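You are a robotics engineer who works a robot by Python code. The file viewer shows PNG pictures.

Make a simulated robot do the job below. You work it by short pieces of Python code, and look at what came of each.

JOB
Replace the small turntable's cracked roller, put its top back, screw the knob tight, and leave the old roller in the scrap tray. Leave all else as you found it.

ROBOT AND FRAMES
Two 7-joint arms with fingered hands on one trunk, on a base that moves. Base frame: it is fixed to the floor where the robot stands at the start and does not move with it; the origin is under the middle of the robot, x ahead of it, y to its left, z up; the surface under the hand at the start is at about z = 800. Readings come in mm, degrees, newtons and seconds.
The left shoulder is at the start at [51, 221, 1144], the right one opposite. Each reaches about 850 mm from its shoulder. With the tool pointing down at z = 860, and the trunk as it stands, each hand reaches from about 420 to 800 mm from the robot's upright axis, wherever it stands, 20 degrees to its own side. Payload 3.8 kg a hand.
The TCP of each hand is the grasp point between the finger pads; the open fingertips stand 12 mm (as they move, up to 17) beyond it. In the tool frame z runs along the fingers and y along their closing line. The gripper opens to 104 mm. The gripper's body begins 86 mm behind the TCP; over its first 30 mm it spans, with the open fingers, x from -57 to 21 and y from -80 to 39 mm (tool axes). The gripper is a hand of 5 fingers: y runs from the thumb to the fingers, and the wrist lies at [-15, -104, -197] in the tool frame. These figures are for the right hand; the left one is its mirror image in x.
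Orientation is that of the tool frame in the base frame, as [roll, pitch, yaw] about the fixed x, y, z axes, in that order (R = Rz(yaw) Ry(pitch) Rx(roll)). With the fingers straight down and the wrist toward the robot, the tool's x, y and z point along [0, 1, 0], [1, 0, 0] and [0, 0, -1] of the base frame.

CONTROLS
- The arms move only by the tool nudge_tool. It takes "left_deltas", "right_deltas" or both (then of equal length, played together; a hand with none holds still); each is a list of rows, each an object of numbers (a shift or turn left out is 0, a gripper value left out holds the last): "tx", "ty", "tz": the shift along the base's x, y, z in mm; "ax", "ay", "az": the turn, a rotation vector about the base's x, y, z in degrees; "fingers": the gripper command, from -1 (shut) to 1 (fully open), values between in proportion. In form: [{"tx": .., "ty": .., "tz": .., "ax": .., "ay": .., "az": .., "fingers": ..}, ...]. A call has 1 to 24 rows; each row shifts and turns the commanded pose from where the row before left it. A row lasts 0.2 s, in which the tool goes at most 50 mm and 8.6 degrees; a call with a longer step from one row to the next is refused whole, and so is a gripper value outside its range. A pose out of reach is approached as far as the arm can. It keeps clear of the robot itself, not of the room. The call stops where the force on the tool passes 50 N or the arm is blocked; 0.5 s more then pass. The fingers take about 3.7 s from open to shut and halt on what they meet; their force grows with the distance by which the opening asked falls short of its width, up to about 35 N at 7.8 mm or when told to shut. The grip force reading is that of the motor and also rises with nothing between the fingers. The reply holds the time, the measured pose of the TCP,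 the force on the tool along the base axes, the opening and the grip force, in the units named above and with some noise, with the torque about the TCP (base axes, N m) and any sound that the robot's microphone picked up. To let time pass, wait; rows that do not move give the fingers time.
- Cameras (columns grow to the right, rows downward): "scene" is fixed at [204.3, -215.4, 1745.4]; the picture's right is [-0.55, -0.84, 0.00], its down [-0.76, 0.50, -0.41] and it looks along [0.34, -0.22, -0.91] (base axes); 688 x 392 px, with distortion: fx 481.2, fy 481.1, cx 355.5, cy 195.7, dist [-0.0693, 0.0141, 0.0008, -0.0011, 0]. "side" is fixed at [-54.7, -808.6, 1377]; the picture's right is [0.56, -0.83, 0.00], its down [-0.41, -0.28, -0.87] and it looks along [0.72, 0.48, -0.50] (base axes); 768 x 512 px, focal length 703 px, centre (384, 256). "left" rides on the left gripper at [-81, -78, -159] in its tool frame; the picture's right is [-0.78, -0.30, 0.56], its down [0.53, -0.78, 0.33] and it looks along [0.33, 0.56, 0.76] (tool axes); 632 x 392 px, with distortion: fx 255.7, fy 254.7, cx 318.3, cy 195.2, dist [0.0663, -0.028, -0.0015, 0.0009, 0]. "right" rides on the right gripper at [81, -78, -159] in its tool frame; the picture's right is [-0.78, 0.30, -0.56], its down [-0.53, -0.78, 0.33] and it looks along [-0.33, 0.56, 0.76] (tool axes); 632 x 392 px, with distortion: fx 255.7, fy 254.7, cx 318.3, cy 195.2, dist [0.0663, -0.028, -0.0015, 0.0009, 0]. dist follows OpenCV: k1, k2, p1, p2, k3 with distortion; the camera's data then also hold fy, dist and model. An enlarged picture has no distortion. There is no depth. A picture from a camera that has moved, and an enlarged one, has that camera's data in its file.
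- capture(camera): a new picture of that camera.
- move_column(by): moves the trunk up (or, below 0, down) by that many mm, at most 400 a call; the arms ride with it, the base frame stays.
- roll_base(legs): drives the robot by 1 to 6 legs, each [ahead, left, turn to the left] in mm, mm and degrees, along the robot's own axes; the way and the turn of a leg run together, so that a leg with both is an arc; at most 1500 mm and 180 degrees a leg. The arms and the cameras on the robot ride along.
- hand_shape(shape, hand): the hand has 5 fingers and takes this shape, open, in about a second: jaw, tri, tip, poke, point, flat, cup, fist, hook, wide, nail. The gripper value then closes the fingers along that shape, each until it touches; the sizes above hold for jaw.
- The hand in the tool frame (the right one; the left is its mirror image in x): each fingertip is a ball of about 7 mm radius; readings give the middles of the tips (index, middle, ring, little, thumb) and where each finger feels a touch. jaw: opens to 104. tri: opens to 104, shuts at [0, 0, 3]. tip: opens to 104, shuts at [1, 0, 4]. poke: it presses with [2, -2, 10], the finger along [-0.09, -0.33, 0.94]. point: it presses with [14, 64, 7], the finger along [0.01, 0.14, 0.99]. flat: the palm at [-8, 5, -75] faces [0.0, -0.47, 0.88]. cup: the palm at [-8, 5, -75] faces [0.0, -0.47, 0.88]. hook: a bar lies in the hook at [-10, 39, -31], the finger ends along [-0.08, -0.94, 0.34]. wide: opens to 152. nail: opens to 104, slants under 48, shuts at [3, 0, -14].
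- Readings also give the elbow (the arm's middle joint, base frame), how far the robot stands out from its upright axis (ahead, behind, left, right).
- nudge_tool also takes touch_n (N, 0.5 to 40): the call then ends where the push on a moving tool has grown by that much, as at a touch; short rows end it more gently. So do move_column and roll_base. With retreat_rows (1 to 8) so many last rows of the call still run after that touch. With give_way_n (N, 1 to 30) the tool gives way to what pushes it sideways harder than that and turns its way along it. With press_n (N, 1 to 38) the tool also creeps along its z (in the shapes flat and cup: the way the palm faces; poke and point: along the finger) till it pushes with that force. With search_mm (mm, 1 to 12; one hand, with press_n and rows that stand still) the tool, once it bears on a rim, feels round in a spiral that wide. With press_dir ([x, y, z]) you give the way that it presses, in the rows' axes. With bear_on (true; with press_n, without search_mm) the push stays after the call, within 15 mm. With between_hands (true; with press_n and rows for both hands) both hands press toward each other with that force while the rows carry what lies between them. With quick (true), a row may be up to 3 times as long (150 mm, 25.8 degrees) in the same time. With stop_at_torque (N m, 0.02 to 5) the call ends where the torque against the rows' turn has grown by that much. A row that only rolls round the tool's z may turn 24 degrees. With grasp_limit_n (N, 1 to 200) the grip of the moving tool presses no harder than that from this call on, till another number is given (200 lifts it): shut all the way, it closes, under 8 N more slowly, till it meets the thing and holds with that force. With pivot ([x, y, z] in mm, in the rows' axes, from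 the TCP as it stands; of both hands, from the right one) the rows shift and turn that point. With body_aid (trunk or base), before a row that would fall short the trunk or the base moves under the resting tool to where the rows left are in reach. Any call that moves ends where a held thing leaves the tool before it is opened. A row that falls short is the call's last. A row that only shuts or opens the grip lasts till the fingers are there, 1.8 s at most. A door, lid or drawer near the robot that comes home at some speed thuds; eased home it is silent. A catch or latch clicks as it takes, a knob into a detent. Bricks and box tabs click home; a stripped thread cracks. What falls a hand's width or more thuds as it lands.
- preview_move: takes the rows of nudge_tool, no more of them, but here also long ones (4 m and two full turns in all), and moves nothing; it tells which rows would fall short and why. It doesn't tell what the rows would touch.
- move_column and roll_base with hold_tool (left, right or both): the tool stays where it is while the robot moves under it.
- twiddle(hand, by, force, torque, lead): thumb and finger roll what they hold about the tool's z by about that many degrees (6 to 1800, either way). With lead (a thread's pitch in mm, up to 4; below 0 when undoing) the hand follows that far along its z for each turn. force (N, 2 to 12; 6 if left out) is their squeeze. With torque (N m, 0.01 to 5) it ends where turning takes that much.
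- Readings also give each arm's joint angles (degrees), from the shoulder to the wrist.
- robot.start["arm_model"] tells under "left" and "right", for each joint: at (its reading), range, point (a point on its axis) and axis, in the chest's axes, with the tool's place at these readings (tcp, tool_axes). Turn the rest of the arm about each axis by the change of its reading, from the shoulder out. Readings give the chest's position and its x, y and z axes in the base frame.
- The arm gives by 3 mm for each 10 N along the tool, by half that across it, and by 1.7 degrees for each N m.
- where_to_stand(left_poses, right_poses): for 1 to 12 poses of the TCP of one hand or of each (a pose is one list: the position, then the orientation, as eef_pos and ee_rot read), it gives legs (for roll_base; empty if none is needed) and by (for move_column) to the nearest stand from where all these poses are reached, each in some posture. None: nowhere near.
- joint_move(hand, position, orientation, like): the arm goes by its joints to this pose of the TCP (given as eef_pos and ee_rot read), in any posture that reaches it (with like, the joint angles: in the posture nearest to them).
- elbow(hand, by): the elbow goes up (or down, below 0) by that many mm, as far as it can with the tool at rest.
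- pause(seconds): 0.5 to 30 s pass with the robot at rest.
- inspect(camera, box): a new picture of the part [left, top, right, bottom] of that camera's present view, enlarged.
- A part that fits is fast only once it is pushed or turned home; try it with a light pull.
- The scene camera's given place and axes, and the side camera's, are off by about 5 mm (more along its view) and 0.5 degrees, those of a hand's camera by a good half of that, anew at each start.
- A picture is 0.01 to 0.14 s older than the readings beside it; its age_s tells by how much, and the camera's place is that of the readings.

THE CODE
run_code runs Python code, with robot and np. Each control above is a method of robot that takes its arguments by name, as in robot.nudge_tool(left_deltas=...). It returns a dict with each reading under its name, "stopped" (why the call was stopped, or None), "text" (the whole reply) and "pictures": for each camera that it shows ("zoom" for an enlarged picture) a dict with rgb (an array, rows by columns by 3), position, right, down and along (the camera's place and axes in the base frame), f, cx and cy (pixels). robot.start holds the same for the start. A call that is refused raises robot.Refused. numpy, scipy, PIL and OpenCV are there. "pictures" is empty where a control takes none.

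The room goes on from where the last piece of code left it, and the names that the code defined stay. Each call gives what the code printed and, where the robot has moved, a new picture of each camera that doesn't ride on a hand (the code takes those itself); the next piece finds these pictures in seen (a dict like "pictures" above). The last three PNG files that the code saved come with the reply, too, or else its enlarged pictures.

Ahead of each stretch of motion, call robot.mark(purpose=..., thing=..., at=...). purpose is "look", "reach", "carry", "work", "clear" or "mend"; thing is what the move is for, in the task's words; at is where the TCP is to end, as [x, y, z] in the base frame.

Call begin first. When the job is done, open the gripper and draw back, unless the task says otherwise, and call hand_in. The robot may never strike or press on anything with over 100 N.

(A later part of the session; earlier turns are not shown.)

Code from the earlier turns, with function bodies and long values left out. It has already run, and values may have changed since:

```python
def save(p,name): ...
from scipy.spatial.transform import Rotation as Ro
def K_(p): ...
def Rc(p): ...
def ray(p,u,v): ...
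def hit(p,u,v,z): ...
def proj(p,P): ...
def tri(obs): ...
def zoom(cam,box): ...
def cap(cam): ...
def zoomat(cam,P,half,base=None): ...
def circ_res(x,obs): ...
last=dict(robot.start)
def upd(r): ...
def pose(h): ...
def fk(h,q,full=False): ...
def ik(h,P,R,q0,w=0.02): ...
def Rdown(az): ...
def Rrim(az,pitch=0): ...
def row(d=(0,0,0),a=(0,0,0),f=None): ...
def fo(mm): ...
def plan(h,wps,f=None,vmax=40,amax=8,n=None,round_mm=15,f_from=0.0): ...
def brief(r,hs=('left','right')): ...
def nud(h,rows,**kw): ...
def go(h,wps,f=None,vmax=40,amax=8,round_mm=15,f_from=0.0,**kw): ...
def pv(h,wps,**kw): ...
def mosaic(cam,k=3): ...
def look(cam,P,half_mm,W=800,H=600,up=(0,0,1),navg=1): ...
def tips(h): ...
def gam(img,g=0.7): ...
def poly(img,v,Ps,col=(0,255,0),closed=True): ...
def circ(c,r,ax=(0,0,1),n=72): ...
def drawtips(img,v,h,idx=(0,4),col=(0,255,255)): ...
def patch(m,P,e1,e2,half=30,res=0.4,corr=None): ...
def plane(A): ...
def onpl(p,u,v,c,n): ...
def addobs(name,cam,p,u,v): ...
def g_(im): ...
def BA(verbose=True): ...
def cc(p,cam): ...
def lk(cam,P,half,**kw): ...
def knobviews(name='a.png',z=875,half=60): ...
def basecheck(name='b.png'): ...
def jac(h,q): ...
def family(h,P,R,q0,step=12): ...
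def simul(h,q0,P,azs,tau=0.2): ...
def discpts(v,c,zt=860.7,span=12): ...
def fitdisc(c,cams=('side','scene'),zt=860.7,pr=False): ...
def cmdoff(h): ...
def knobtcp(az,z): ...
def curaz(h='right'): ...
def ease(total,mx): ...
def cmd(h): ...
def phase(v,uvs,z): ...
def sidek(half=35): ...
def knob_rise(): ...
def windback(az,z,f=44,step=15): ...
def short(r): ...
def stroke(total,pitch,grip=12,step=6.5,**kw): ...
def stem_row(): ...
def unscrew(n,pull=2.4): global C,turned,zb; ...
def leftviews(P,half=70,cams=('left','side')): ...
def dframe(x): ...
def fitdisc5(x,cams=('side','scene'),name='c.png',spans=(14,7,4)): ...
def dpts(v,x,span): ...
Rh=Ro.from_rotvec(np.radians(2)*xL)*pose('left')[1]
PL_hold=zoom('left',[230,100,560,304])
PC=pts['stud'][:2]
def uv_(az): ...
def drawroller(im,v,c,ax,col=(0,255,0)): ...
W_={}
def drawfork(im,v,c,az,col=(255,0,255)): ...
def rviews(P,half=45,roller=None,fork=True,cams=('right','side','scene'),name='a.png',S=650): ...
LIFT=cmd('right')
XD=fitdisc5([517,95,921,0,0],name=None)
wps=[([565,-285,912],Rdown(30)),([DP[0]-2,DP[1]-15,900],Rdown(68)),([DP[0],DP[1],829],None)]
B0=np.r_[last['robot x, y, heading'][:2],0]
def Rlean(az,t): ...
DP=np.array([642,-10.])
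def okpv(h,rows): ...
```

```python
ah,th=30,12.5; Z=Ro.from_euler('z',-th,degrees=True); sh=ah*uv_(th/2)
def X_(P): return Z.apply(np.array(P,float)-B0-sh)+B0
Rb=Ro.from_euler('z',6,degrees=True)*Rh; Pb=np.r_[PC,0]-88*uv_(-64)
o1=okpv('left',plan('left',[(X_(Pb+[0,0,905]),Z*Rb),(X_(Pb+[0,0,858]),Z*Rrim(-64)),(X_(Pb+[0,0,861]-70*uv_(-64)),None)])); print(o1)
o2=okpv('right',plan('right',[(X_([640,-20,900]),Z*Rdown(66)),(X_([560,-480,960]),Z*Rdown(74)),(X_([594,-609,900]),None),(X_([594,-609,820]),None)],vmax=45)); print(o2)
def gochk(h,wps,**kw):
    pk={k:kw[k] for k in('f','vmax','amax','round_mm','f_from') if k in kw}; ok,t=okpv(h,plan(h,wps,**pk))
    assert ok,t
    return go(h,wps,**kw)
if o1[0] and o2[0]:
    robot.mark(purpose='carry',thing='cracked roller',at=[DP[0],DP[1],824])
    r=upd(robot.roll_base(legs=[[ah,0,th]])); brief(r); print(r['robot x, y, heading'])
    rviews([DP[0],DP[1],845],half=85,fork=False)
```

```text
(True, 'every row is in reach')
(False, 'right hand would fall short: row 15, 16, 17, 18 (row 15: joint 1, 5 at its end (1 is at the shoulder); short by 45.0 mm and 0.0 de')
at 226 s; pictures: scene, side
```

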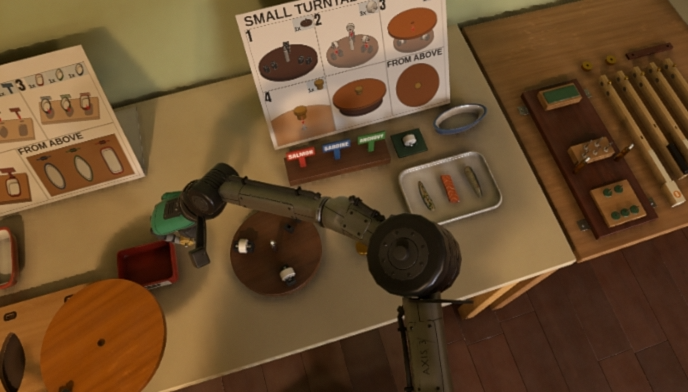

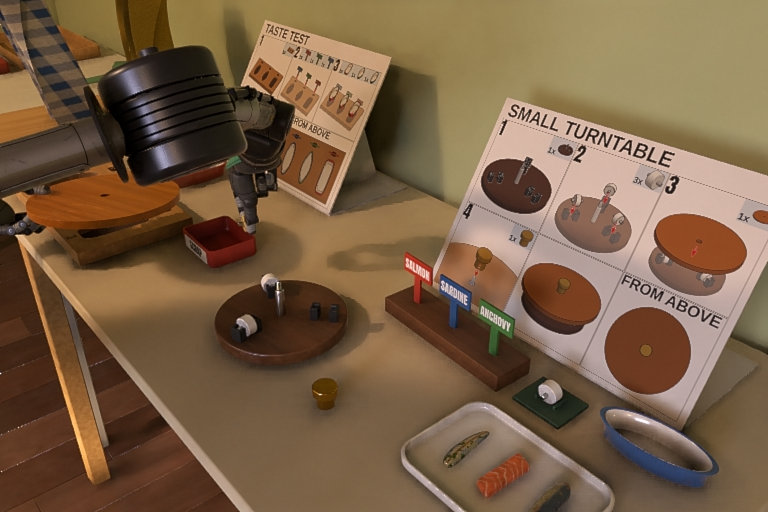

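```python
for via,azv in[([500,-450,950],50),([450,-450,930],30),([450,-450,930],60),([420,-480,900],50),([400,-450,900],20),([430,-540,900],74)]:
    print(via,azv,okpv('right',plan('right',[(X_([640,-20,900]),Z*Rdown(66)),(X_(via),Z*Rdown(azv)),(X_([590,-609,890]),Z*Rdown(74)),(X_([594,-609,820]),None)],n=24))[1])
qf=np.array(last['right_joint angles']); qn=np.array([70,35,-70,70,70,-60,0.])
for nm,Pq,az in[('scrap',[642,-10,900],66),('fork',[561,-294,840],24),('spare',[594,-609,820],74),('spare up',[580,-609,930],74),('knob',[445,-385,825],20),('knob60',[445,-385,825],60)]+[('post',[535,-237,890],a) for a in(120,90,60,30,0,-30,-60)]:
    print(nm,az)
    fam=family('right',X_(Pq),Z*Rdown(az),qn)
    for qq in fam[::max(1,len(fam)//4)]: print('   ',np.round(qq),np.round(fk('right',qq,True)[2][3]),np.linalg.pinv(jac('right',qq))@np.array([0,0,0,0,0,1.]))
```

```text
[500, -450, 950] 50 right hand would fall short: row 20, 21, 22, 23, 24 (row 20: joint 1, 5 at its end (1 is at the shoulder); short by 9.0 mm and 1.0
[450, -450, 930] 30 right hand would fall short: row 21, 22, 23, 24 (row 21: joint 1, 5 at its end (1 is at the shoulder); short by 30.0 mm and 6.0 de
[450, -450, 930] 60 right hand would fall short: row 20, 21, 22, 23, 24 (row 20: joint 1, 5 at its end (1 is at the shoulder); short by 6.0 mm and 0.0
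[420, -480, 900] 50 right hand would fall short: row 21, 22, 23, 24 (row 21: joint 1, 5 at its end (1 is at the shoulder); short by 34.0 mm and 4.0 de
[400, -450, 900] 20 right hand would fall short: row 21, 22, 23, 24 (row 21: joint 1, 5 at its end (1 is at the shoulder); short by 25.0 mm and 5.0 de
[430, -540, 900] 74 right hand would fall short: row 20, 21, 22, 23, 24 (row 20: joint 1, 5 at its end (1 is at the shoulder); short by 10.0 mm and 0.
scrap 66
    [ 128.   34. -143.   85.  150.  -28.  -44.] [ 283. -369. 1248.] [-0.6  0.3  0.7 -0.5  0.  -0.9 -1.2]
    [ 102.   47. -103.   85.  107.  -45.  -22.] [ 272. -413. 1153.] [-0.3 -0.1  0.4 -0.5  0.8 -0.5 -1.7]
    [ 67.  42. -53.  85.  78. -67. -21.] [ 262. -396. 1040.] [ 0.1 -0.2  0.1 -0.5  0.7 -0.3 -1.4]
    [ 48.  13. -10.  86.  44. -93. -35.] [ 257. -282.  944.] [ 0.3  0.  -0.  -0.5  0.6 -0.2 -1. ]
    [  52.  -20.   24.   85.    2. -105.  -63.] [ 264. -131.  963.] [ 0.3  0.3  0.  -0.5  0.4 -0.4 -0.7]
fork 24
    [-22. 140. -22. 114.  94.  11.  31.] [ 184. -417. 1317.] [-0.1 -0.1 -0.1 -0.3 -4.1  0.3  3.1]
    [  5. 105. -26. 114.  81. -22.  18.] [  82. -505. 1209.] [-0.1 -0.   0.1 -0.3  2.3  0.2 -3.1]
    [ 49.  96. -62. 114.  77. -32.  14.] [  58. -513. 1159.] [ 0.  -0.   0.  -0.3  1.6  0.2 -2.3]
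    [  93.   96. -103.  114.   75.  -36.   12.] [  51. -513. 1138.] [ 0.  -0.   0.  -0.3  1.4  0.2 -2.1]
    [ 137.  100. -143.  114.   73.  -42.    9.] [  41. -511. 1107.] [ 0.  -0.1  0.  -0.3  1.3  0.2 -1.9]
spare 74
    [  68.   57.   31.   11.   26.  -93. -123.] [ 191. -473. 1092.] [ 5275.9  1647.  -3406.  -6284.4 -1086.8  2624.2 -1377.8]
    [  67.   57.   30.   11.   28.  -93. -122.] [ 191. -473. 1092.] [ 10588.    3122.   -7267.6 -12406.   -1764.9   5110.5  -2847.6]
    [  66.   59.   13.   11.   46.  -92. -121.] [ 191. -473. 1092.] [ 4521.1   157.2  -359.9 -4399.6 -3570.2  1208.5 -1715.4]
    [  74.   65.  -71.   11.  123.  -86. -120.] [ 191. -473. 1092.] [  379.4  -650.1   248.1 -1261.1  -557.4  -370.   -470.6]
    [  81.   65. -109.   11.  154.  -84. -123.] [ 191. -473. 1092.] [ -562.7  -703.9   501.8 -1405.4    38.9  -597.4  -289.7]
spare up 74
    [ 105.   67. -135.   11.  161.  -96. -118.] [ 188. -480. 1140.] [-1424.8  -645.4   736.3 -1620.5   542.1  -704.   -304.2]
    [  90.   67.  -60.   11.  100. -100. -115.] [ 188. -480. 1140.] [  904.5  -930.6   745.6 -1853.8 -1723.2  -292.   -848.2]
    [  84.   61.   19.   11.   25. -105. -118.] [ 188. -480. 1140.] [ 4179.5   507.7 -1700.9 -3957.  -2203.3  1620.1  -973.3]
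    [  84.   64.   -9.   11.   54. -103. -116.] [ 188. -480. 1140.] [  458.4  -835.1  7392.2  -626.6 -7968.1  -398.7  -672. ]
    [  84.   61.   16.   11.   29. -105. -118.] [ 188. -480. 1140.] [ -6018.5  -3156.2  27573.4   6876.7 -22376.6  -3812.    -205.8]
knob 20
    [ 141.  143. -130.  124.   69.  -65.  -19.] [ -96. -414.  982.] [ 0.  -0.2  0.1 -0.4  0.9 -0.1 -1.2]
    [ 108.  127. -118.  124.   80.  -40.  -11.] [ -98. -469. 1104.] [ 0.1 -0.1  0.  -0.4  1.3 -0.1 -1.9]
    [ 72. 120. -97. 124.  91. -22.  -8.] [ -60. -487. 1196.] [ 0.4 -0.1 -0.2 -0.4  2.2 -0.3 -3. ]
    [ 41. 121. -76. 124. 110.  -7. -19.] [ -11. -484. 1256.] [ 3.3 -0.5 -2.  -0.4  1.1 -1.8 -2.9]
    [ 31. 123. -70. 124. 144.  -3. -49.] [   8. -480. 1273.] [ 1.2 -0.3 -0.7 -0.4 -0.4 -1.1 -0.8]
knob60 60
    [ 168.  147. -133.  108.   76.  -99.  -64.] [  -8. -398.  920.] [ 0.1 -0.4 -0.2 -0.4  0.4 -0.3 -0.8]
    [ 140.  128. -131.  108.   98.  -74.  -63.] [ -54. -465. 1022.] [ 0.2 -0.4 -0.2 -0.4  0.4 -0.4 -0.9]
    [ 107.  116. -116.  108.  117.  -56.  -69.] [ -47. -495. 1117.] [ 0.2 -0.3 -0.1 -0.4  0.4 -0.6 -1. ]
    [ 72. 112. -93. 108. 134. -45. -79.] [ -22. -502. 1180.] [ 0.2 -0.3 -0.  -0.4  0.1 -0.8 -0.9]
    [ 38. 114. -70. 108. 154. -38. -93.] [  14. -498. 1230.] [ 0.  -0.3  0.2 -0.4 -0.3 -0.8 -0.5]
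post 120
    [ 130.   66. -142.   87.  143.  -76. -107.] [ 180. -479. 1198.] [-0.3 -0.4  0.1 -0.3  0.1 -0.5 -0.8]
    [ 104.   72. -107.   87.  130.  -83.  -99.] [ 168. -490. 1148.] [-0.  -0.4  0.  -0.3 -0.  -0.6 -0.8]
    [ 75.  72. -71.  87. 120. -90. -95.] [ 163. -489. 1108.] [ 0.1 -0.4 -0.  -0.3 -0.1 -0.7 -0.7]
    [  49.   65.  -35.   87.  108. -100.  -90.] [ 162. -477. 1055.] [ 0.4 -0.4 -0.2 -0.3 -0.2 -0.7 -0.7]
post 90
    [ 136.   80. -141.   99.  131.  -62.  -76.] [ 119. -505. 1168.] [-0.3 -0.5  0.1 -0.4  0.6 -0.5 -1.1]
    [ 97.  84. -97.  99. 124. -66. -72.] [ 114. -507. 1139.] [-0.  -0.3  0.  -0.4  0.3 -0.6 -1. ]
    [ 56.  82. -54.  99. 119. -70. -70.] [ 111. -506. 1116.] [ 0.1 -0.4  0.1 -0.4  0.  -0.8 -0.8]
    [ 24.  69. -11.  99. 105. -82. -65.] [ 109. -491. 1049.] [ 0.8 -0.4 -0.5 -0.4 -0.1 -0.9 -0.8]
    [  25.   36.   14.   99.   75. -112.  -65.] [ 147. -399.  933.] [ 0.4  0.1 -0.4 -0.4  0.3 -0.4 -0.8]
post 60
    [ -7. 122. -14. 112. 157. -27. -69.] [ 118. -473. 1279.] [-0.2 -0.4  0.4 -0.4 -0.2 -0.9 -0.7]
    [ 11. 100. -18. 112. 118. -41. -42.] [  78. -509. 1186.] [-0.1 -0.7  0.5 -0.4  0.1 -1.1 -1.1]
    [ 54.  93. -56. 112. 110. -48. -38.] [  70. -513. 1150.] [ 0.1 -0.3  0.1 -0.4  0.7 -0.6 -1.4]
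    [ 97.  93. -98. 112. 108. -49. -37.] [  68. -513. 1140.] [ 0.  -0.2 -0.  -0.4  0.8 -0.4 -1.5]
    [ 140.   94. -140.  112.  105.  -52.  -36.] [  66. -513. 1127.] [ 0.  -0.4 -0.1 -0.4  1.  -0.2 -1.5]
post 30
    [ 149.  103. -146.  124.   72.  -54.   11.] [  39. -508. 1091.] [ 0.  -0.   0.  -0.3  1.   0.2 -1.6]
    [ 88.  97. -91. 124.  76. -44.  15.] [  47. -513. 1145.] [ 0.  -0.   0.  -0.3  1.2  0.2 -1.8]
    [ 27. 102. -35. 124.  80. -34.  18.] [  60. -509. 1197.] [ 0.  -0.  -0.  -0.3  1.4  0.2 -2.2]
    [ -7. 135. -20. 124. 112.  -2.   8.] [ 130. -433. 1331.] [ 1.1 -2.4  0.2 -0.3 -0.9 -2.1 -1.5]
post 0
    [ 139.   95. -140.  131.   49.  -63.   59.] [  61. -512. 1123.] [ 0.   0.4  0.1 -0.1  0.4  0.5 -1.5]
    [ 96.  93. -99. 131.  50. -60.  62.] [  64. -513. 1140.] [-0.   0.3  0.  -0.1  0.5  0.7 -1.3]
    [ 53.  94. -57. 131.  51. -58.  64.] [  67. -513. 1153.] [-0.   0.3 -0.  -0.1  0.5  0.9 -1.2]
    [ 10. 102. -18. 131.  52. -52.  70.] [  78. -508. 1197.] [ 0.2  0.6 -0.5 -0.1  0.5  1.3 -0.9]
    [ -8. 136. -13. 131.  45. -27. 103.] [ 137. -429. 1332.] [ 0.2  0.  -0.4 -0.1 -0.4  0.9 -0.6]
post -30
    [ 21. -16.  19. 131. -31. -98.   5.] [ 142. -149.  875.] [-0.1  0.2  0.2  0.1  0.9 -0.  -0.9]
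    [  12.   35.    1.  131.    9. -108.   52.] [  98. -388.  909.] [-0.4  0.2  0.4  0.1  0.6  0.6 -0.7]
    [ 33.  78. -33. 131.  40. -91.  88.] [ 107. -502. 1085.] [-0.3  0.7  0.1  0.1  0.3  1.1 -0.6]
    [ 91.  83. -93. 131.  45. -84.  95.] [ 116. -506. 1135.] [-0.   0.4 -0.   0.1 -0.1  0.8 -1. ]
post -60
    [  55.   67.  -53.  123.   41. -113.  114.] [ 162. -480. 1065.] [-0.1  0.4 -0.   0.4 -0.1  0.7 -0.7]
    [  78.   71.  -78.  123.   49. -107.  120.] [ 169. -486. 1108.] [ 0.   0.4 -0.1  0.4 -0.3  0.6 -0.8]
    [ 101.   71. -104.  123.   55. -102.  124.] [ 175. -486. 1144.] [ 0.1  0.4 -0.1  0.4 -0.4  0.5 -0.9]
    [ 124.   67. -129.  123.   61.  -95.  129.] [ 183. -479. 1188.] [ 0.2  0.4 -0.2  0.4 -0.5  0.4 -0.9]
at 226 s; pictures: scene, side
```

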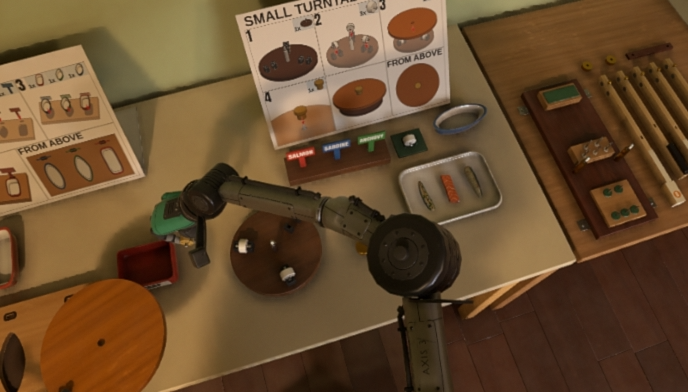

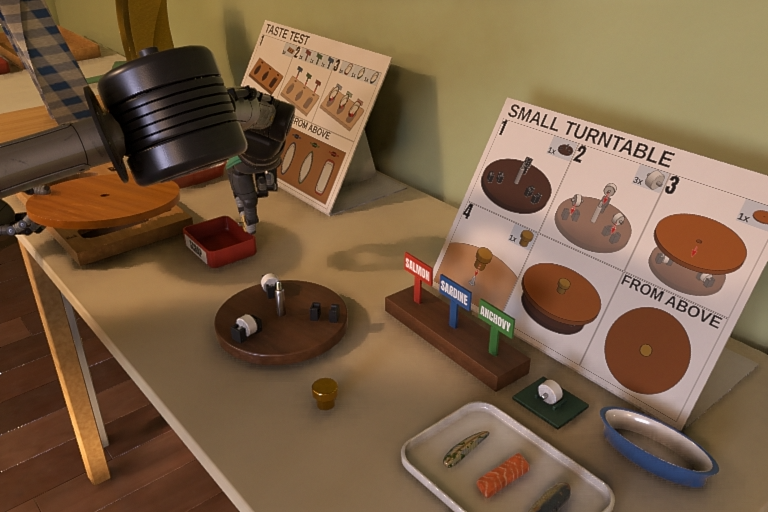

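```python
robot.mark(purpose='carry',thing='cracked roller',at=[DP[0],DP[1],824])
r=upd(robot.roll_base(legs=[[27,0,12]])); brief(r); print(r['robot x, y, heading'],r['chest position'])
print(okpv('right',plan('right',[(np.r_[DP,868],Rdown(69)),(np.r_[DP,820],None)],vmax=15)))
rviews([DP[0],DP[1]+15,855],half=85,fork=False)
save(cap('left')['rgb'],'b.png')
```

```text
t 227.5 stopped: None
left [452.0, 266.4, 922.8] [-76.5, 0.1, -136.0] F [-0.2, 1.4, -2.1] T [0.21, 0.13, 0.01] w 13.1 gf 35.1 
  tips [[-1.7, 14.0, 2.5], [11.4, 13.8, 3.9], [25.5, 10.5, 0.8], [42.0, 13.2, -12.1], [-0.2, -8.2, 0.4]] 
  q [-6.6, 43.0, 5.7, 120.9, 92.5, -53.1, 126.8] elb [-33.8, 420.4, 929.4]
right [651.8, 26.6, 892.9] [180.0, 0.1, 158.7] F [-0.2, -0.4, 0.3] T [0.04, 0.0, 0.03] w 21.7 gf 9.0 
  tips [[0.7, 16.3, 3.8], [-8.4, -2.1, -58.7], [-25.7, -3.4, -64.6], [-36.5, -5.7, -70.2], [0.3, -18.0, 3.6]] 
  q [-67.2, 146.4, 57.7, 76.5, 128.9, -36.8, -33.4] elb [399.2, -289.8, 1193.1]
  > left_touch: [[-2.4, 10.5, 3.8], [9.7, 8.7, 4.4], [26.3, 6.4, 1.6], -, [0.8, -3.3, -1.0]]
  > right_touch: [[1.5, 12.8, 3.1], -, -, -, [0.9, -12.1, 3.6]]
[24.7, 0.2, 11.8] [38.4, 4.1, 1150.5]
(False, 'right hand would fall short: row 8 (row 8: joint 1, 2 at its end (1 is at the shoulder); short by 5.0 mm and 0.0 degrees; another ')
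at 228 s; pictures: scene, side, a.png, b.png
```

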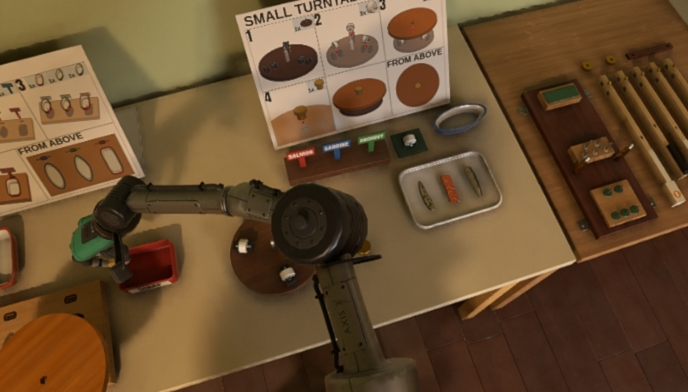

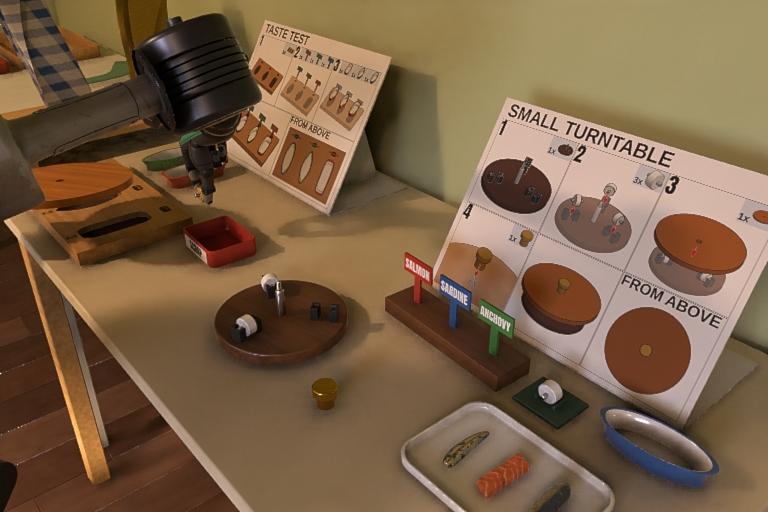

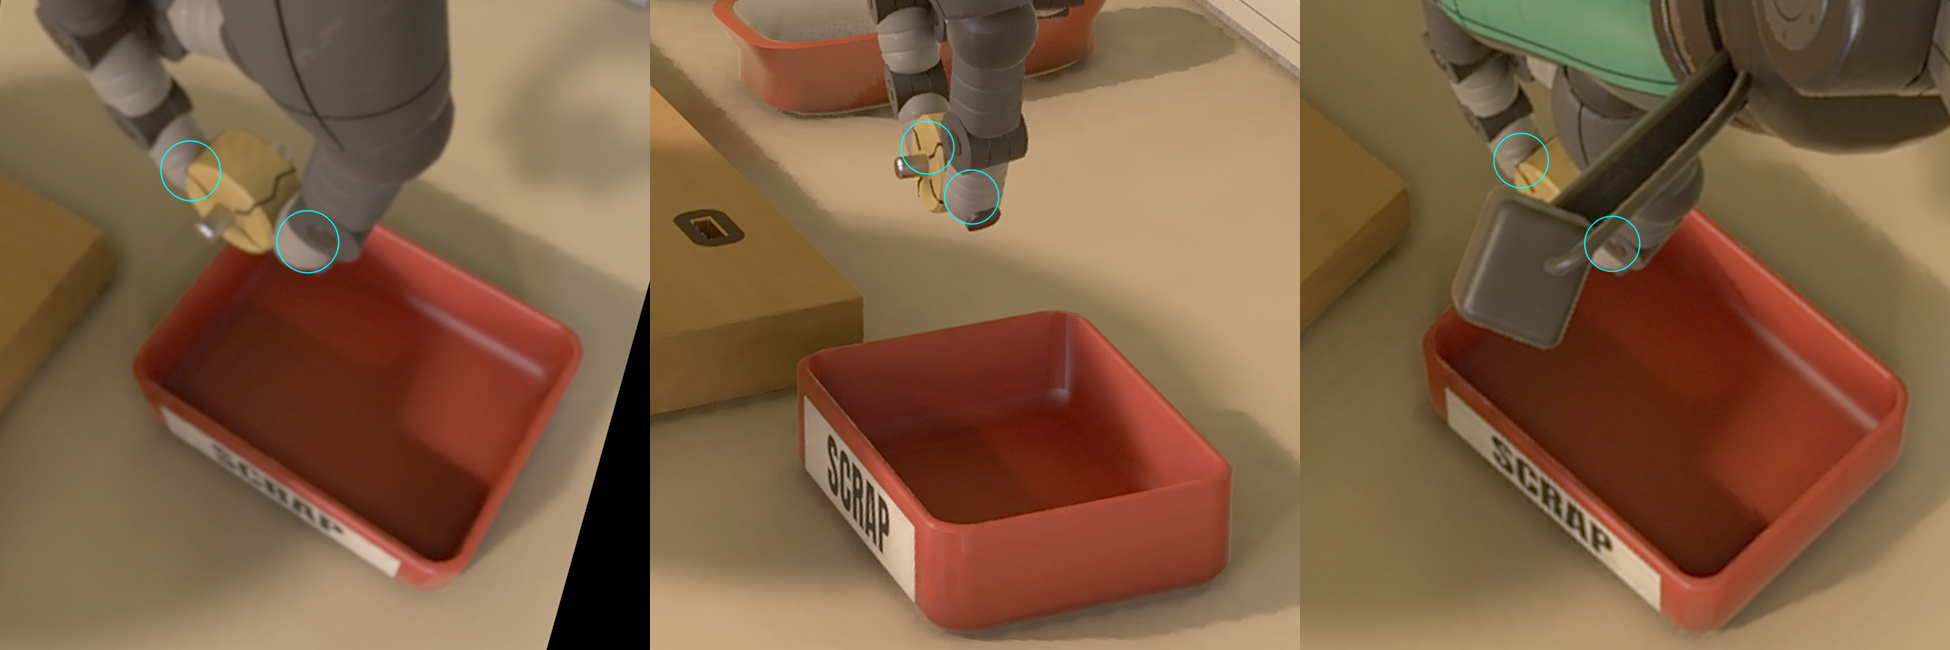

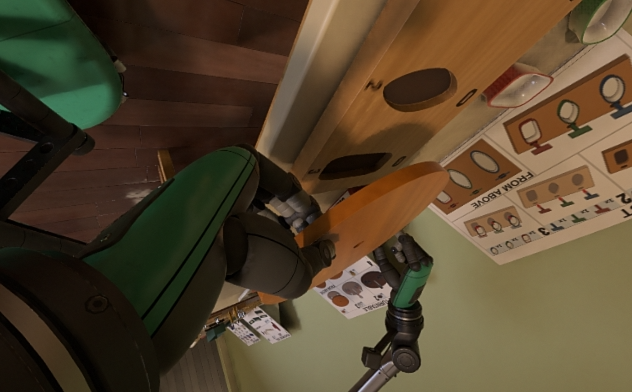

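```python
def holdcheck(name='b.png'):
    z=zoom('left',[230,100,560,304]); save(np.hstack([gam(PL_hold['rgb'],0.6),gam(z['rgb'],0.6)]),name)
DP=np.array([641,-12.])
gochk('right',[(np.r_[DP,866],Rlean(66,6)),(np.r_[DP,831],None)],vmax=15)
ok,t=okpv('right',[row((0,0,-1.6))]*8); print(t)
r=nud('right',[row((0,0,-1.6))]*8,touch_n=1.8)
rviews([DP[0],DP[1],825],half=70,fork=False); holdcheck()
```

```text
t 229.4 stopped: None
right [642.0, -11.3, 832.4] [174.1, -0.2, 155.8] F [0.0, -0.6, -0.7] T [-0.01, -0.01, -0.01] w 21.7 gf 9.2 
  tips [[0.7, 16.3, 3.8], [-8.4, -2.1, -58.7], [-25.7, -3.4, -64.6], [-36.5, -5.7, -70.2], [0.6, -17.7, 3.5]] 
  q [-66.8, 141.9, 45.0, 82.9, 149.2, -20.7, -53.0] elb [390.2, -315.0, 1186.2]
  > left_touch: [[-2.1, 11.4, 3.7], [9.0, 10.2, 4.7], [27.5, 7.1, 2.0], -, [0.8, -2.9, -1.5]]
  > right_touch: [[1.3, 13.0, 3.2], -, -, -, [0.6, -12.4, 2.5]]
  > right joints allow a turn about the tool's z of: [10.0, -10.0]
every row is in reach
t 231.3 stopped: None
right [641.9, -12.0, 819.4] [174.1, -0.2, 155.8] F [0.3, 0.9, -0.3] T [0.02, 0.02, -0.01] w 22.7 gf 9.2 
  tips [[0.7, 16.3, 3.8], [-8.4, -2.1, -58.7], [-25.7, -3.4, -64.6], [-36.5, -5.7, -70.2], [-0.6, -17.1, 2.7]] 
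  q [-66.9, 143.6, 42.0, 82.0, 157.2, -19.2, -59.7] elb [393.7, -308.6, 1188.4]
  > left_touch: [[-2.0, 11.2, 4.0], [9.7, 9.7, 4.0], [26.9, 7.4, 2.0], -, [0.8, -3.3, -1.0]]
  > right_touch: [[1.7, 12.9, 3.1], -, -, -, [1.3, -12.0, 3.6]]
  > right joints allow a turn about the tool's z of: [10.0, 0.0]
at 231 s; pictures: scene, side, a.png, b.png
```

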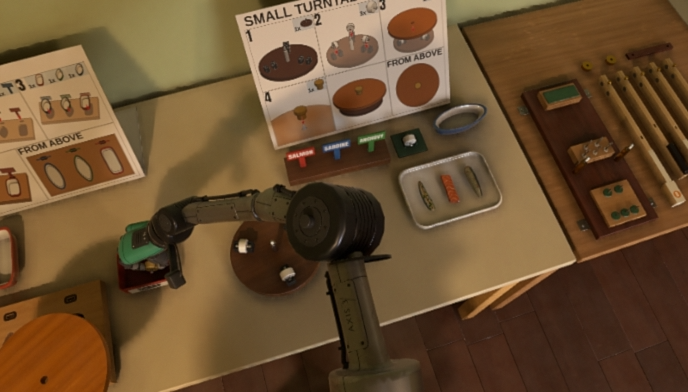

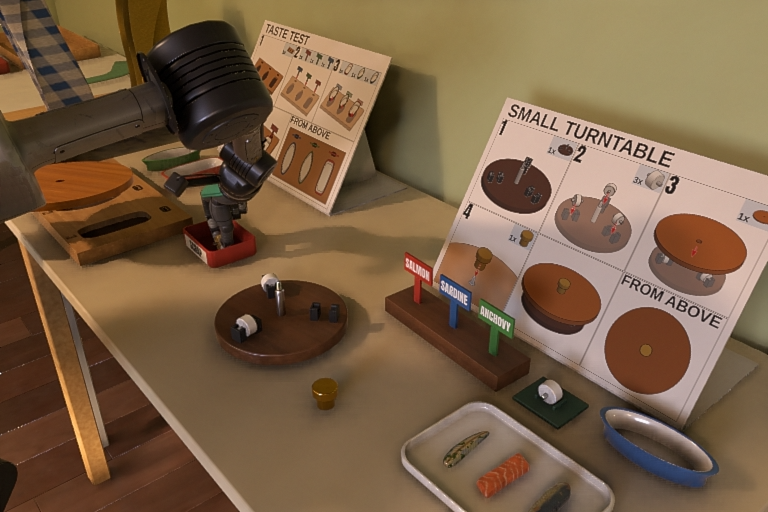

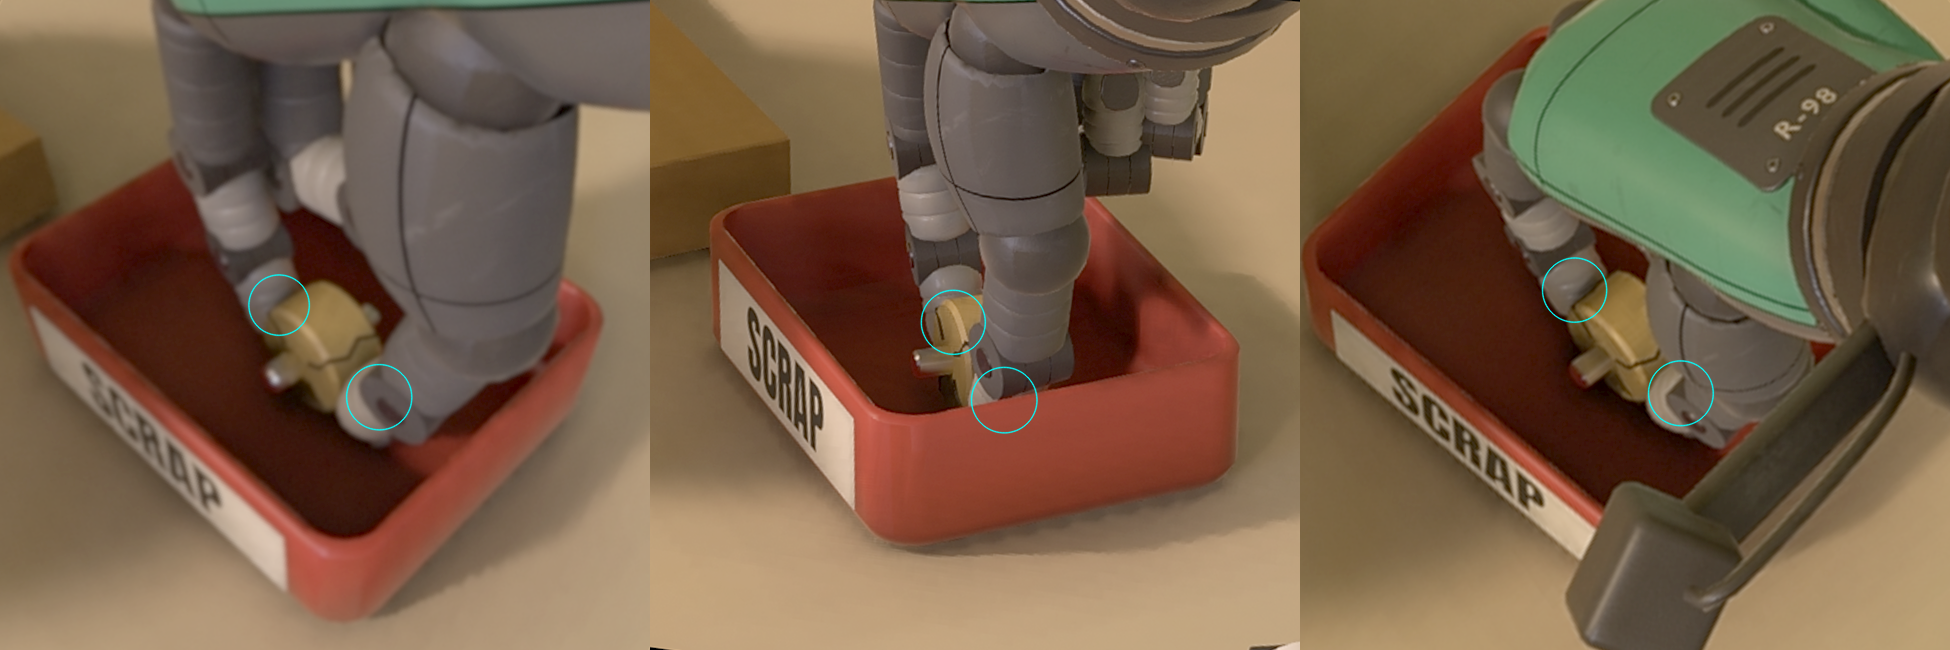

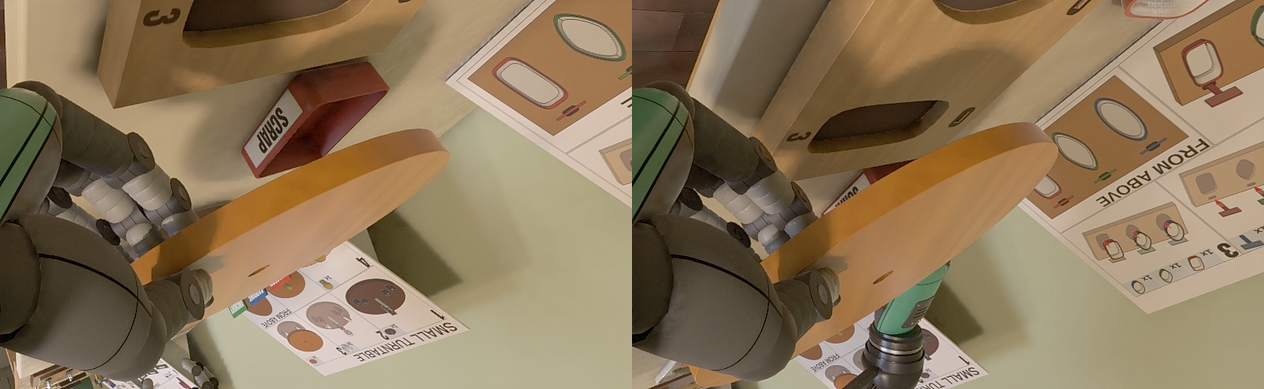

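```python
robot.mark(purpose='clear',thing='cracked roller',at=[630,-30,915])
rows=[row(f=fo(34))]+plan('right',[(np.r_[DP+[1,0],870],None),([630,-30,915],Rdown(68))],vmax=24)
ok,t=okpv('right',rows); assert ok,t
r=nud('right',rows)
rviews([DP[0],DP[1],825],half=70,fork=False,S=500)
robot.mark(purpose='reach',thing='new roller',at=[594,-609,820])
hd=last['robot x, y, heading'][2]; d=Ro.from_euler('z',-hd,degrees=True).apply([10,-165,0])
r=upd(robot.roll_base(legs=[[float(d[0]),float(d[1]),0]],touch_n=15)); brief(r); print(r['robot x, y, heading'],r['chest position'])
holdcheck()
```

```text
t 234.1 stopped: None
right [632.0, -29.6, 915.3] [179.8, 0.2, 158.3] F [0.8, -0.8, 0.0] T [-0.01, -0.04, -0.02] w 34.3 gf 0.1 
  tips [[-0.1, 23.8, 4.4], [-9.1, -3.9, -46.7], [-25.3, -7.0, -56.3], [-37.7, -7.9, -61.5], [-0.9, -24.2, 2.8]] 
  q [-54.1, 138.7, 44.9, 88.3, 137.5, -33.7, -38.9] elb [371.9, -331.7, 1229.8]
  > left_touch: [[-2.3, 11.2, 3.4], [10.0, 9.0, 3.9], [27.0, 6.7, 1.9], -, [1.2, -3.2, -0.6]]
  > right joints allow a turn about the tool's z of: [20.0, -30.0]
t 237.8 stopped: None
left [462.1, 105.2, 922.7] [-76.6, 0.2, -135.8] F [0.2, -0.7, -3.2] T [0.23, 0.16, 0.01] w 13.3 gf 35.2 
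  tips [[-1.7, 14.0, 2.5], [11.1, 14.5, 2.2], [28.1, 12.8, 0.3], [42.9, 11.9, -11.5], [0.5, -8.3, 0.4]] 
  q [-6.6, 43.0, 5.8, 121.0, 92.5, -53.1, 126.9] elb [-25.5, 256.3, 933.8]
right [639.3, -191.2, 913.9] [179.9, 0.1, 158.6] F [0.1, -0.9, 0.9] T [0.0, -0.01, 0.02] w 34.3 gf 0.1 
  tips [[-0.1, 23.8, 4.4], [-9.1, -3.9, -46.7], [-25.3, -7.0, -56.3], [-37.7, -7.9, -61.5], [-0.9, -24.2, 2.8]] 
  q [-54.2, 138.7, 44.9, 88.3, 137.5, -33.6, -39.0] elb [383.4, -495.3, 1232.6]
  > left_touch: [[-2.0, 10.4, 3.9], [9.9, 9.2, 4.4], [27.3, 7.2, 0.7], -, [0.8, -3.0, -0.6]]
[37.0, -161.3, 12.4] [49.5, -159.5, 1148.6]
at 238 s; pictures: scene, side, a.png, b.png
```

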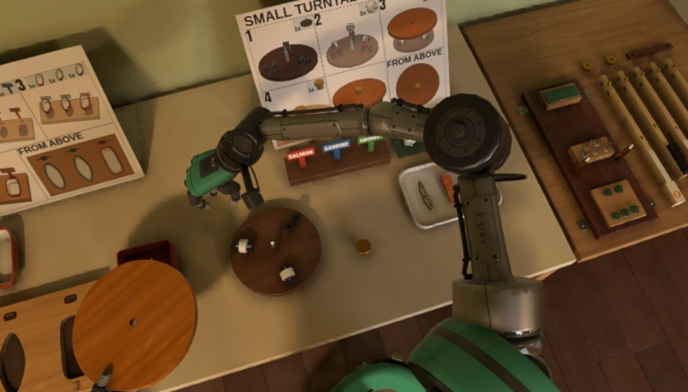

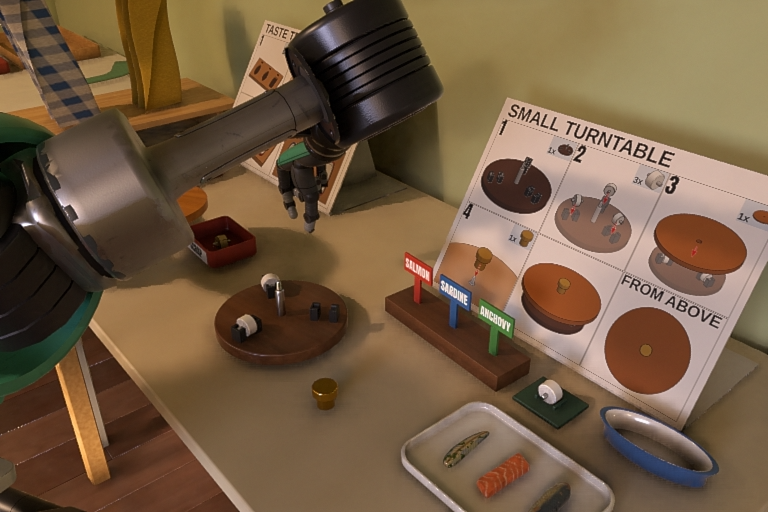

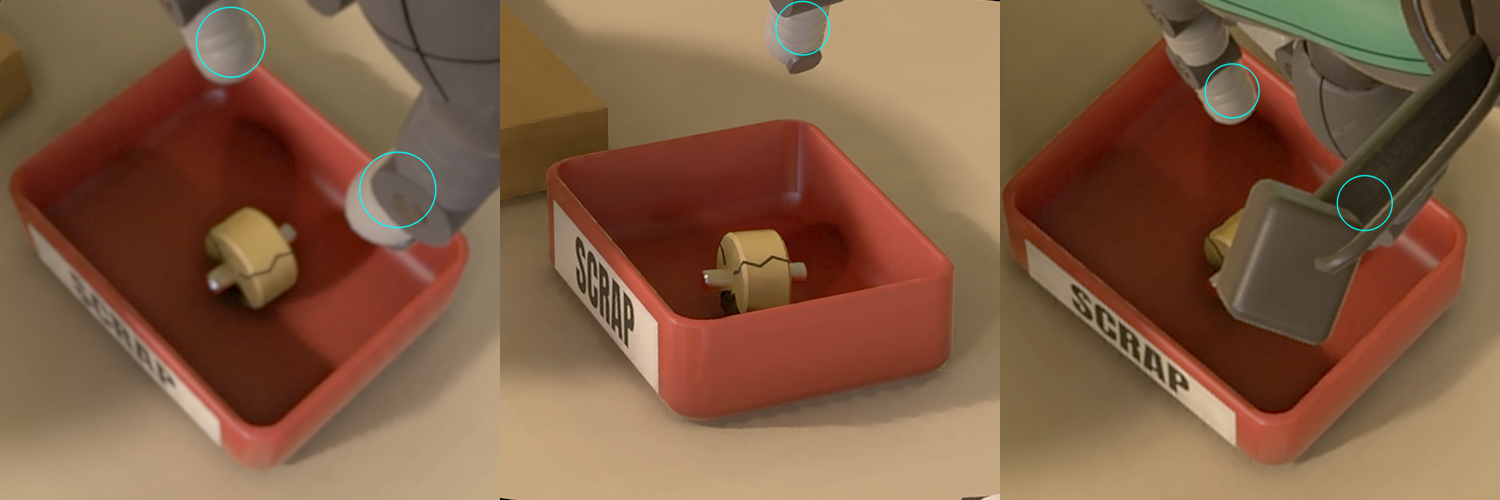

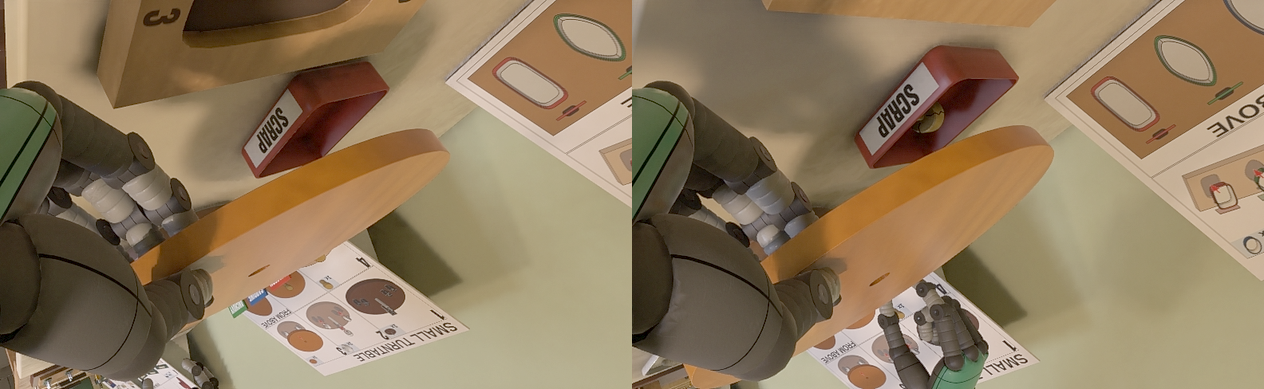

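```python
SP=np.array([594.3,-609.3,817.]); AZS=74
q0=np.array(last['right_joint angles']); P0=pose('right')[0]
print(okpv('right',plan('right',[([570,-400,935],Rdown(70)),([588,-612,925],Rlean(74,4)),(SP+[0,0,3],None)]))[1])
for via,az in[([590,-330,935],68),([570,-400,935],68),([560,-400,935],50),([560,-470,935],68),([540,-400,935],68)]:
    q=q0.copy()
    for s in np.linspace(0,1,12)[1:]: q,e=ik('right',P0+(np.array(via)-P0)*s,Rdown(68+(az-68)*s),q)
    print(via,az,np.round(q),round(e,1))
    fam=family('right',np.array(via,float),Rdown(az),q)
    for qq in fam[::max(1,len(fam)//6)]: print('     ',np.round(qq),np.round(fk('right',qq,True)[2][3]))
print('spare')
for Pq in([585,-612,930],SP+[0,0,3]):
    fam=family('right',np.array(Pq,float),Rlean(74,4),qn)
    for qq in fam[::max(1,len(fam)//5)]: print('     ',np.round(qq),np.round(fk('right',qq,True)[2][3]))
qg,e=ik('right',np.array([580,-612,940.]),Rlean(74,4),np.array([60,60,-40,45,100,-90,-110.])); print(qg,e)
for s in np.linspace(0,1,9): print(np.round(fk('right',q0+(qg-q0)*s)[0]),fk('right',q0+(qg-q0)*s)[1][:,2])
```

```text
every row is in reach
[590, -330, 935] 68 [-37. 112.  35. 102. 129. -44. -44.] 0.0
      [-24. 128.  12. 102. 157. -35. -63.] [ 303. -564. 1282.]
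      [-26. 124.  16. 102. 149. -37. -57.] [ 300. -576. 1266.]
      [-29. 119.  21. 102. 141. -39. -52.] [ 298. -587. 1249.]
      [-32. 116.  28. 102. 134. -42. -48.] [ 296. -596. 1231.]
      [-37. 112.  35. 102. 129. -44. -44.] [ 295. -603. 1214.]
      [-43. 110.  43. 102. 124. -47. -42.] [ 294. -607. 1199.]
      [-50. 108.  51. 102. 120. -49. -40.] [ 293. -611. 1185.]
      [-57. 106.  60. 102. 117. -51. -39.] [ 292. -613. 1173.]
      [-65. 105.  69. 102. 115. -53. -37.] [ 292. -614. 1163.]
[570, -400, 935] 68 [-30.  97.  33. 103. 121. -56. -48.] 0.0
      [-62.  95.  68. 103. 117. -59. -46.] [ 246. -639. 1149.]
      [-54.  95.  59. 103. 117. -59. -47.] [ 246. -639. 1153.]
      [-46.  95.  51. 103. 118. -58. -47.] [ 246. -638. 1157.]
      [-38.  96.  42. 103. 120. -57. -48.] [ 246. -638. 1162.]
      [-30.  97.  33. 103. 121. -56. -48.] [ 247. -637. 1169.]
      [-23.  99.  24. 103. 124. -54. -50.] [ 247. -636. 1179.]
      [-17. 102.  16. 103. 128. -52. -52.] [ 249. -633. 1194.]
      [-13. 107.  10. 103. 133. -49. -55.] [ 251. -627. 1214.]
      [-11. 112.   4. 103. 141. -46. -60.] [ 255. -618. 1236.]
      [-11. 117.   0. 103. 149. -43. -65.] [ 259. -607. 1257.]
      [-11. 122.  -3. 103. 157. -41. -71.] [ 263. -595. 1276.]
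[560, -400, 935] 50 [  8. 106. -11. 114. 117. -39. -27.] 0.0
      [ -3. 129. -14. 114. 159. -25. -56.] [ 244. -581. 1312.]
      [  2. 117. -11. 114. 133. -31. -36.] [ 231. -616. 1266.]
      [ 13. 100. -13. 114. 111. -44. -23.] [ 220. -644. 1192.]
      [ 37.  93. -33. 114. 104. -50. -21.] [ 217. -649. 1156.]
      [ 63.  92. -57. 114. 102. -52. -20.] [ 217. -649. 1148.]
      [ 89.  92. -83. 114. 101. -53. -20.] [ 216. -649. 1144.]
      [ 115.   92. -108.  114.  101.  -53.  -20.] [ 216. -649. 1140.]
      [ 140.   92. -133.  114.  100.  -54.  -20.] [ 216. -649. 1135.]
[560, -470, 935] 68 [-29.  87.  38.  99. 117. -68. -55.] 0.0
      [-64.  88.  71.  99. 119. -66. -56.] [ 215. -650. 1139.]
      [-47.  87.  54.  99. 118. -67. -56.] [ 215. -649. 1135.]
      [-29.  87.  38.  99. 117. -68. -55.] [ 215. -649. 1129.]
      [-12.  84.  23.  99. 114. -70. -54.] [ 215. -648. 1116.]
      [  4.  76.  14.  99. 106. -77. -51.] [ 217. -641. 1077.]
      [ 13.  63.  15.  99.  94. -89. -49.] [ 228. -617. 1020.]
      [  21.   49.   20.   99.   81. -102.  -50.] [ 248. -577.  971.]
      [  28.   37.   25.   99.   68. -114.  -53.] [ 272. -527.  939.]
[540, -400, 935] 68 [-25.  88.  33. 110. 112. -61. -43.] 0.0
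      [-59.  89.  66. 110. 114. -60. -43.] [ 220. -648. 1140.]
      [-42.  89.  49. 110. 113. -60. -43.] [ 220. -648. 1138.]
      [-25.  88.  33. 110. 112. -61. -43.] [ 219. -648. 1134.]
      [ -8.  86.  17. 110. 110. -63. -42.] [ 219. -647. 1123.]
      [  6.  77.   9. 110. 103. -71. -40.] [ 221. -641. 1080.]
      [ 13.  62.  11. 110.  91. -84. -38.] [ 228. -614. 1015.]
      [ 19.  48.  15. 110.  80. -98. -39.] [ 242. -570.  960.]
      [  24.   34.   20.  110.   69. -110.  -43.] [ 261. -514.  923.]
spare
      [ 135.   82. -138.   61.  141.  -81.  -92.] [ 254. -635. 1161.]
      [ 104.   84. -102.   61.  134.  -84.  -89.] [ 252. -636. 1143.]
      [ 73.  84. -66.  61. 129. -86. -88.] [ 251. -636. 1130.]
      [ 45.  80. -29.  61. 120. -90. -85.] [ 252. -634. 1107.]
      [  34.   66.    4.   61.   97. -102.  -81.] [ 267. -613. 1052.]
      [ 108.   73. -136.   51.  161.  -72. -108.] [ 296. -612. 1140.]
      [  84.   76.  -98.   51.  145.  -75. -103.] [ 283. -618. 1114.]
      [ 58.  75. -61.  51. 131. -78. -98.] [ 276. -619. 1090.]
      [ 38.  68. -24.  51. 112. -85. -94.] [ 271. -611. 1053.]
      [ 34.  54.   8.  51.  83. -98. -92.] [ 281. -580. 1005.]
      [  42.   39.   34.   51.   49. -111.  -98.] [ 313. -531.  978.]
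[ 52.3  83.7 -39.8  62.7 124.8 -88.1 -85.1] 0.017839843512603346
[ 640. -191.  914.] [ 0.  0. -1.]
[ 685. -316.  968.] [ 0.1 -0.1 -1. ]
[ 694. -435. 1014.] [ 0.1 -0.2 -1. ]
[ 674. -535. 1040.] [ 0.1 -0.2 -1. ]
[ 641. -609. 1041.] [ 0.1 -0.2 -1. ]
[ 609. -650. 1020.] [ 0.1 -0.2 -1. ]
[ 586. -661.  989.] [ 0.1 -0.1 -1. ]
[ 577. -645.  959.] [ 0. -0. -1.]
[ 580. -612.  940.] [ 0.   0.1 -1. ]
at 238 s; pictures: scene, side
```

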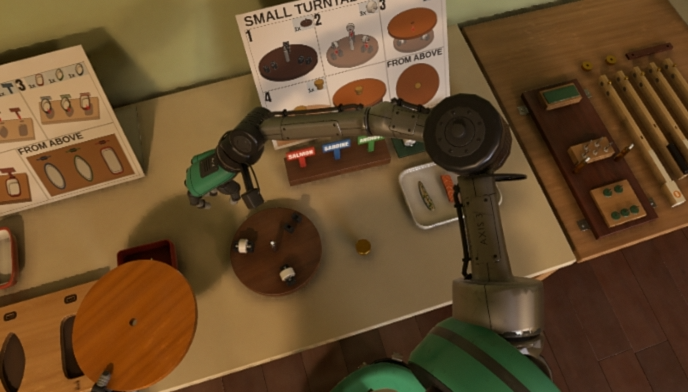

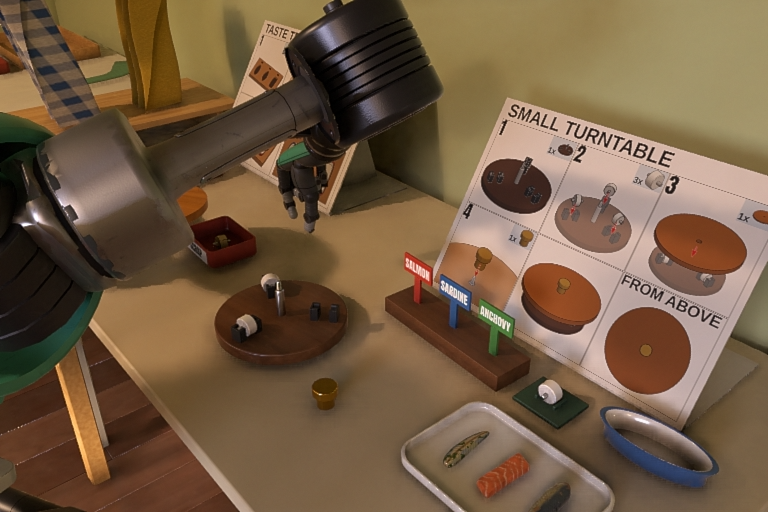

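```python
RS=Rlean(AZS,4); WO=np.array([0.6,0.2,3.2])   # wheel centre in the tool frame
TS=SP-RS.apply(WO); co=cmdoff('right')
robot.mark(purpose='reach',thing='new roller',at=TS.tolist())
gochk('right',[([555,-450,935],Rdown(70)),(TS+[-6,-8,110]-co,RS),(TS+[0,0,75]-co,None),(TS+[0,0,40]-co,None)],f=fo(38),vmax=36)
print(TS,cmd('right'))
rviews(SP+[0,10,30],half=70,roller=(SP,-16),fork=False)
```

```text
t 241.4 stopped: None
right [595.4, -610.2, 858.9] [175.9, -0.2, 163.9] F [0.3, 0.3, -0.5] T [-0.03, 0.01, 0.0] w 38.0 gf 0.1 
  tips [[0.4, 25.9, 4.6], [-9.1, -3.9, -46.7], [-25.3, -7.0, -56.3], [-37.7, -7.9, -61.5], [0.5, -27.0, 4.2]] 
  q [-55.6, 106.6, 30.2, 54.6, 161.1, -73.2, -105.4] elb [285.8, -617.3, 1166.6]
  > left_touch: [[-2.6, 11.3, 3.4], [9.6, 8.7, 4.7], [27.6, 6.7, 0.7], -, [0.4, -2.9, -0.5]]
  > right joints allow a turn about the tool's z of: [240.0, -10.0]
[ 594.8 -609.9  820.2] [ 595.1 -610.3  860.9]
at 241 s; pictures: scene, side, a.png
```

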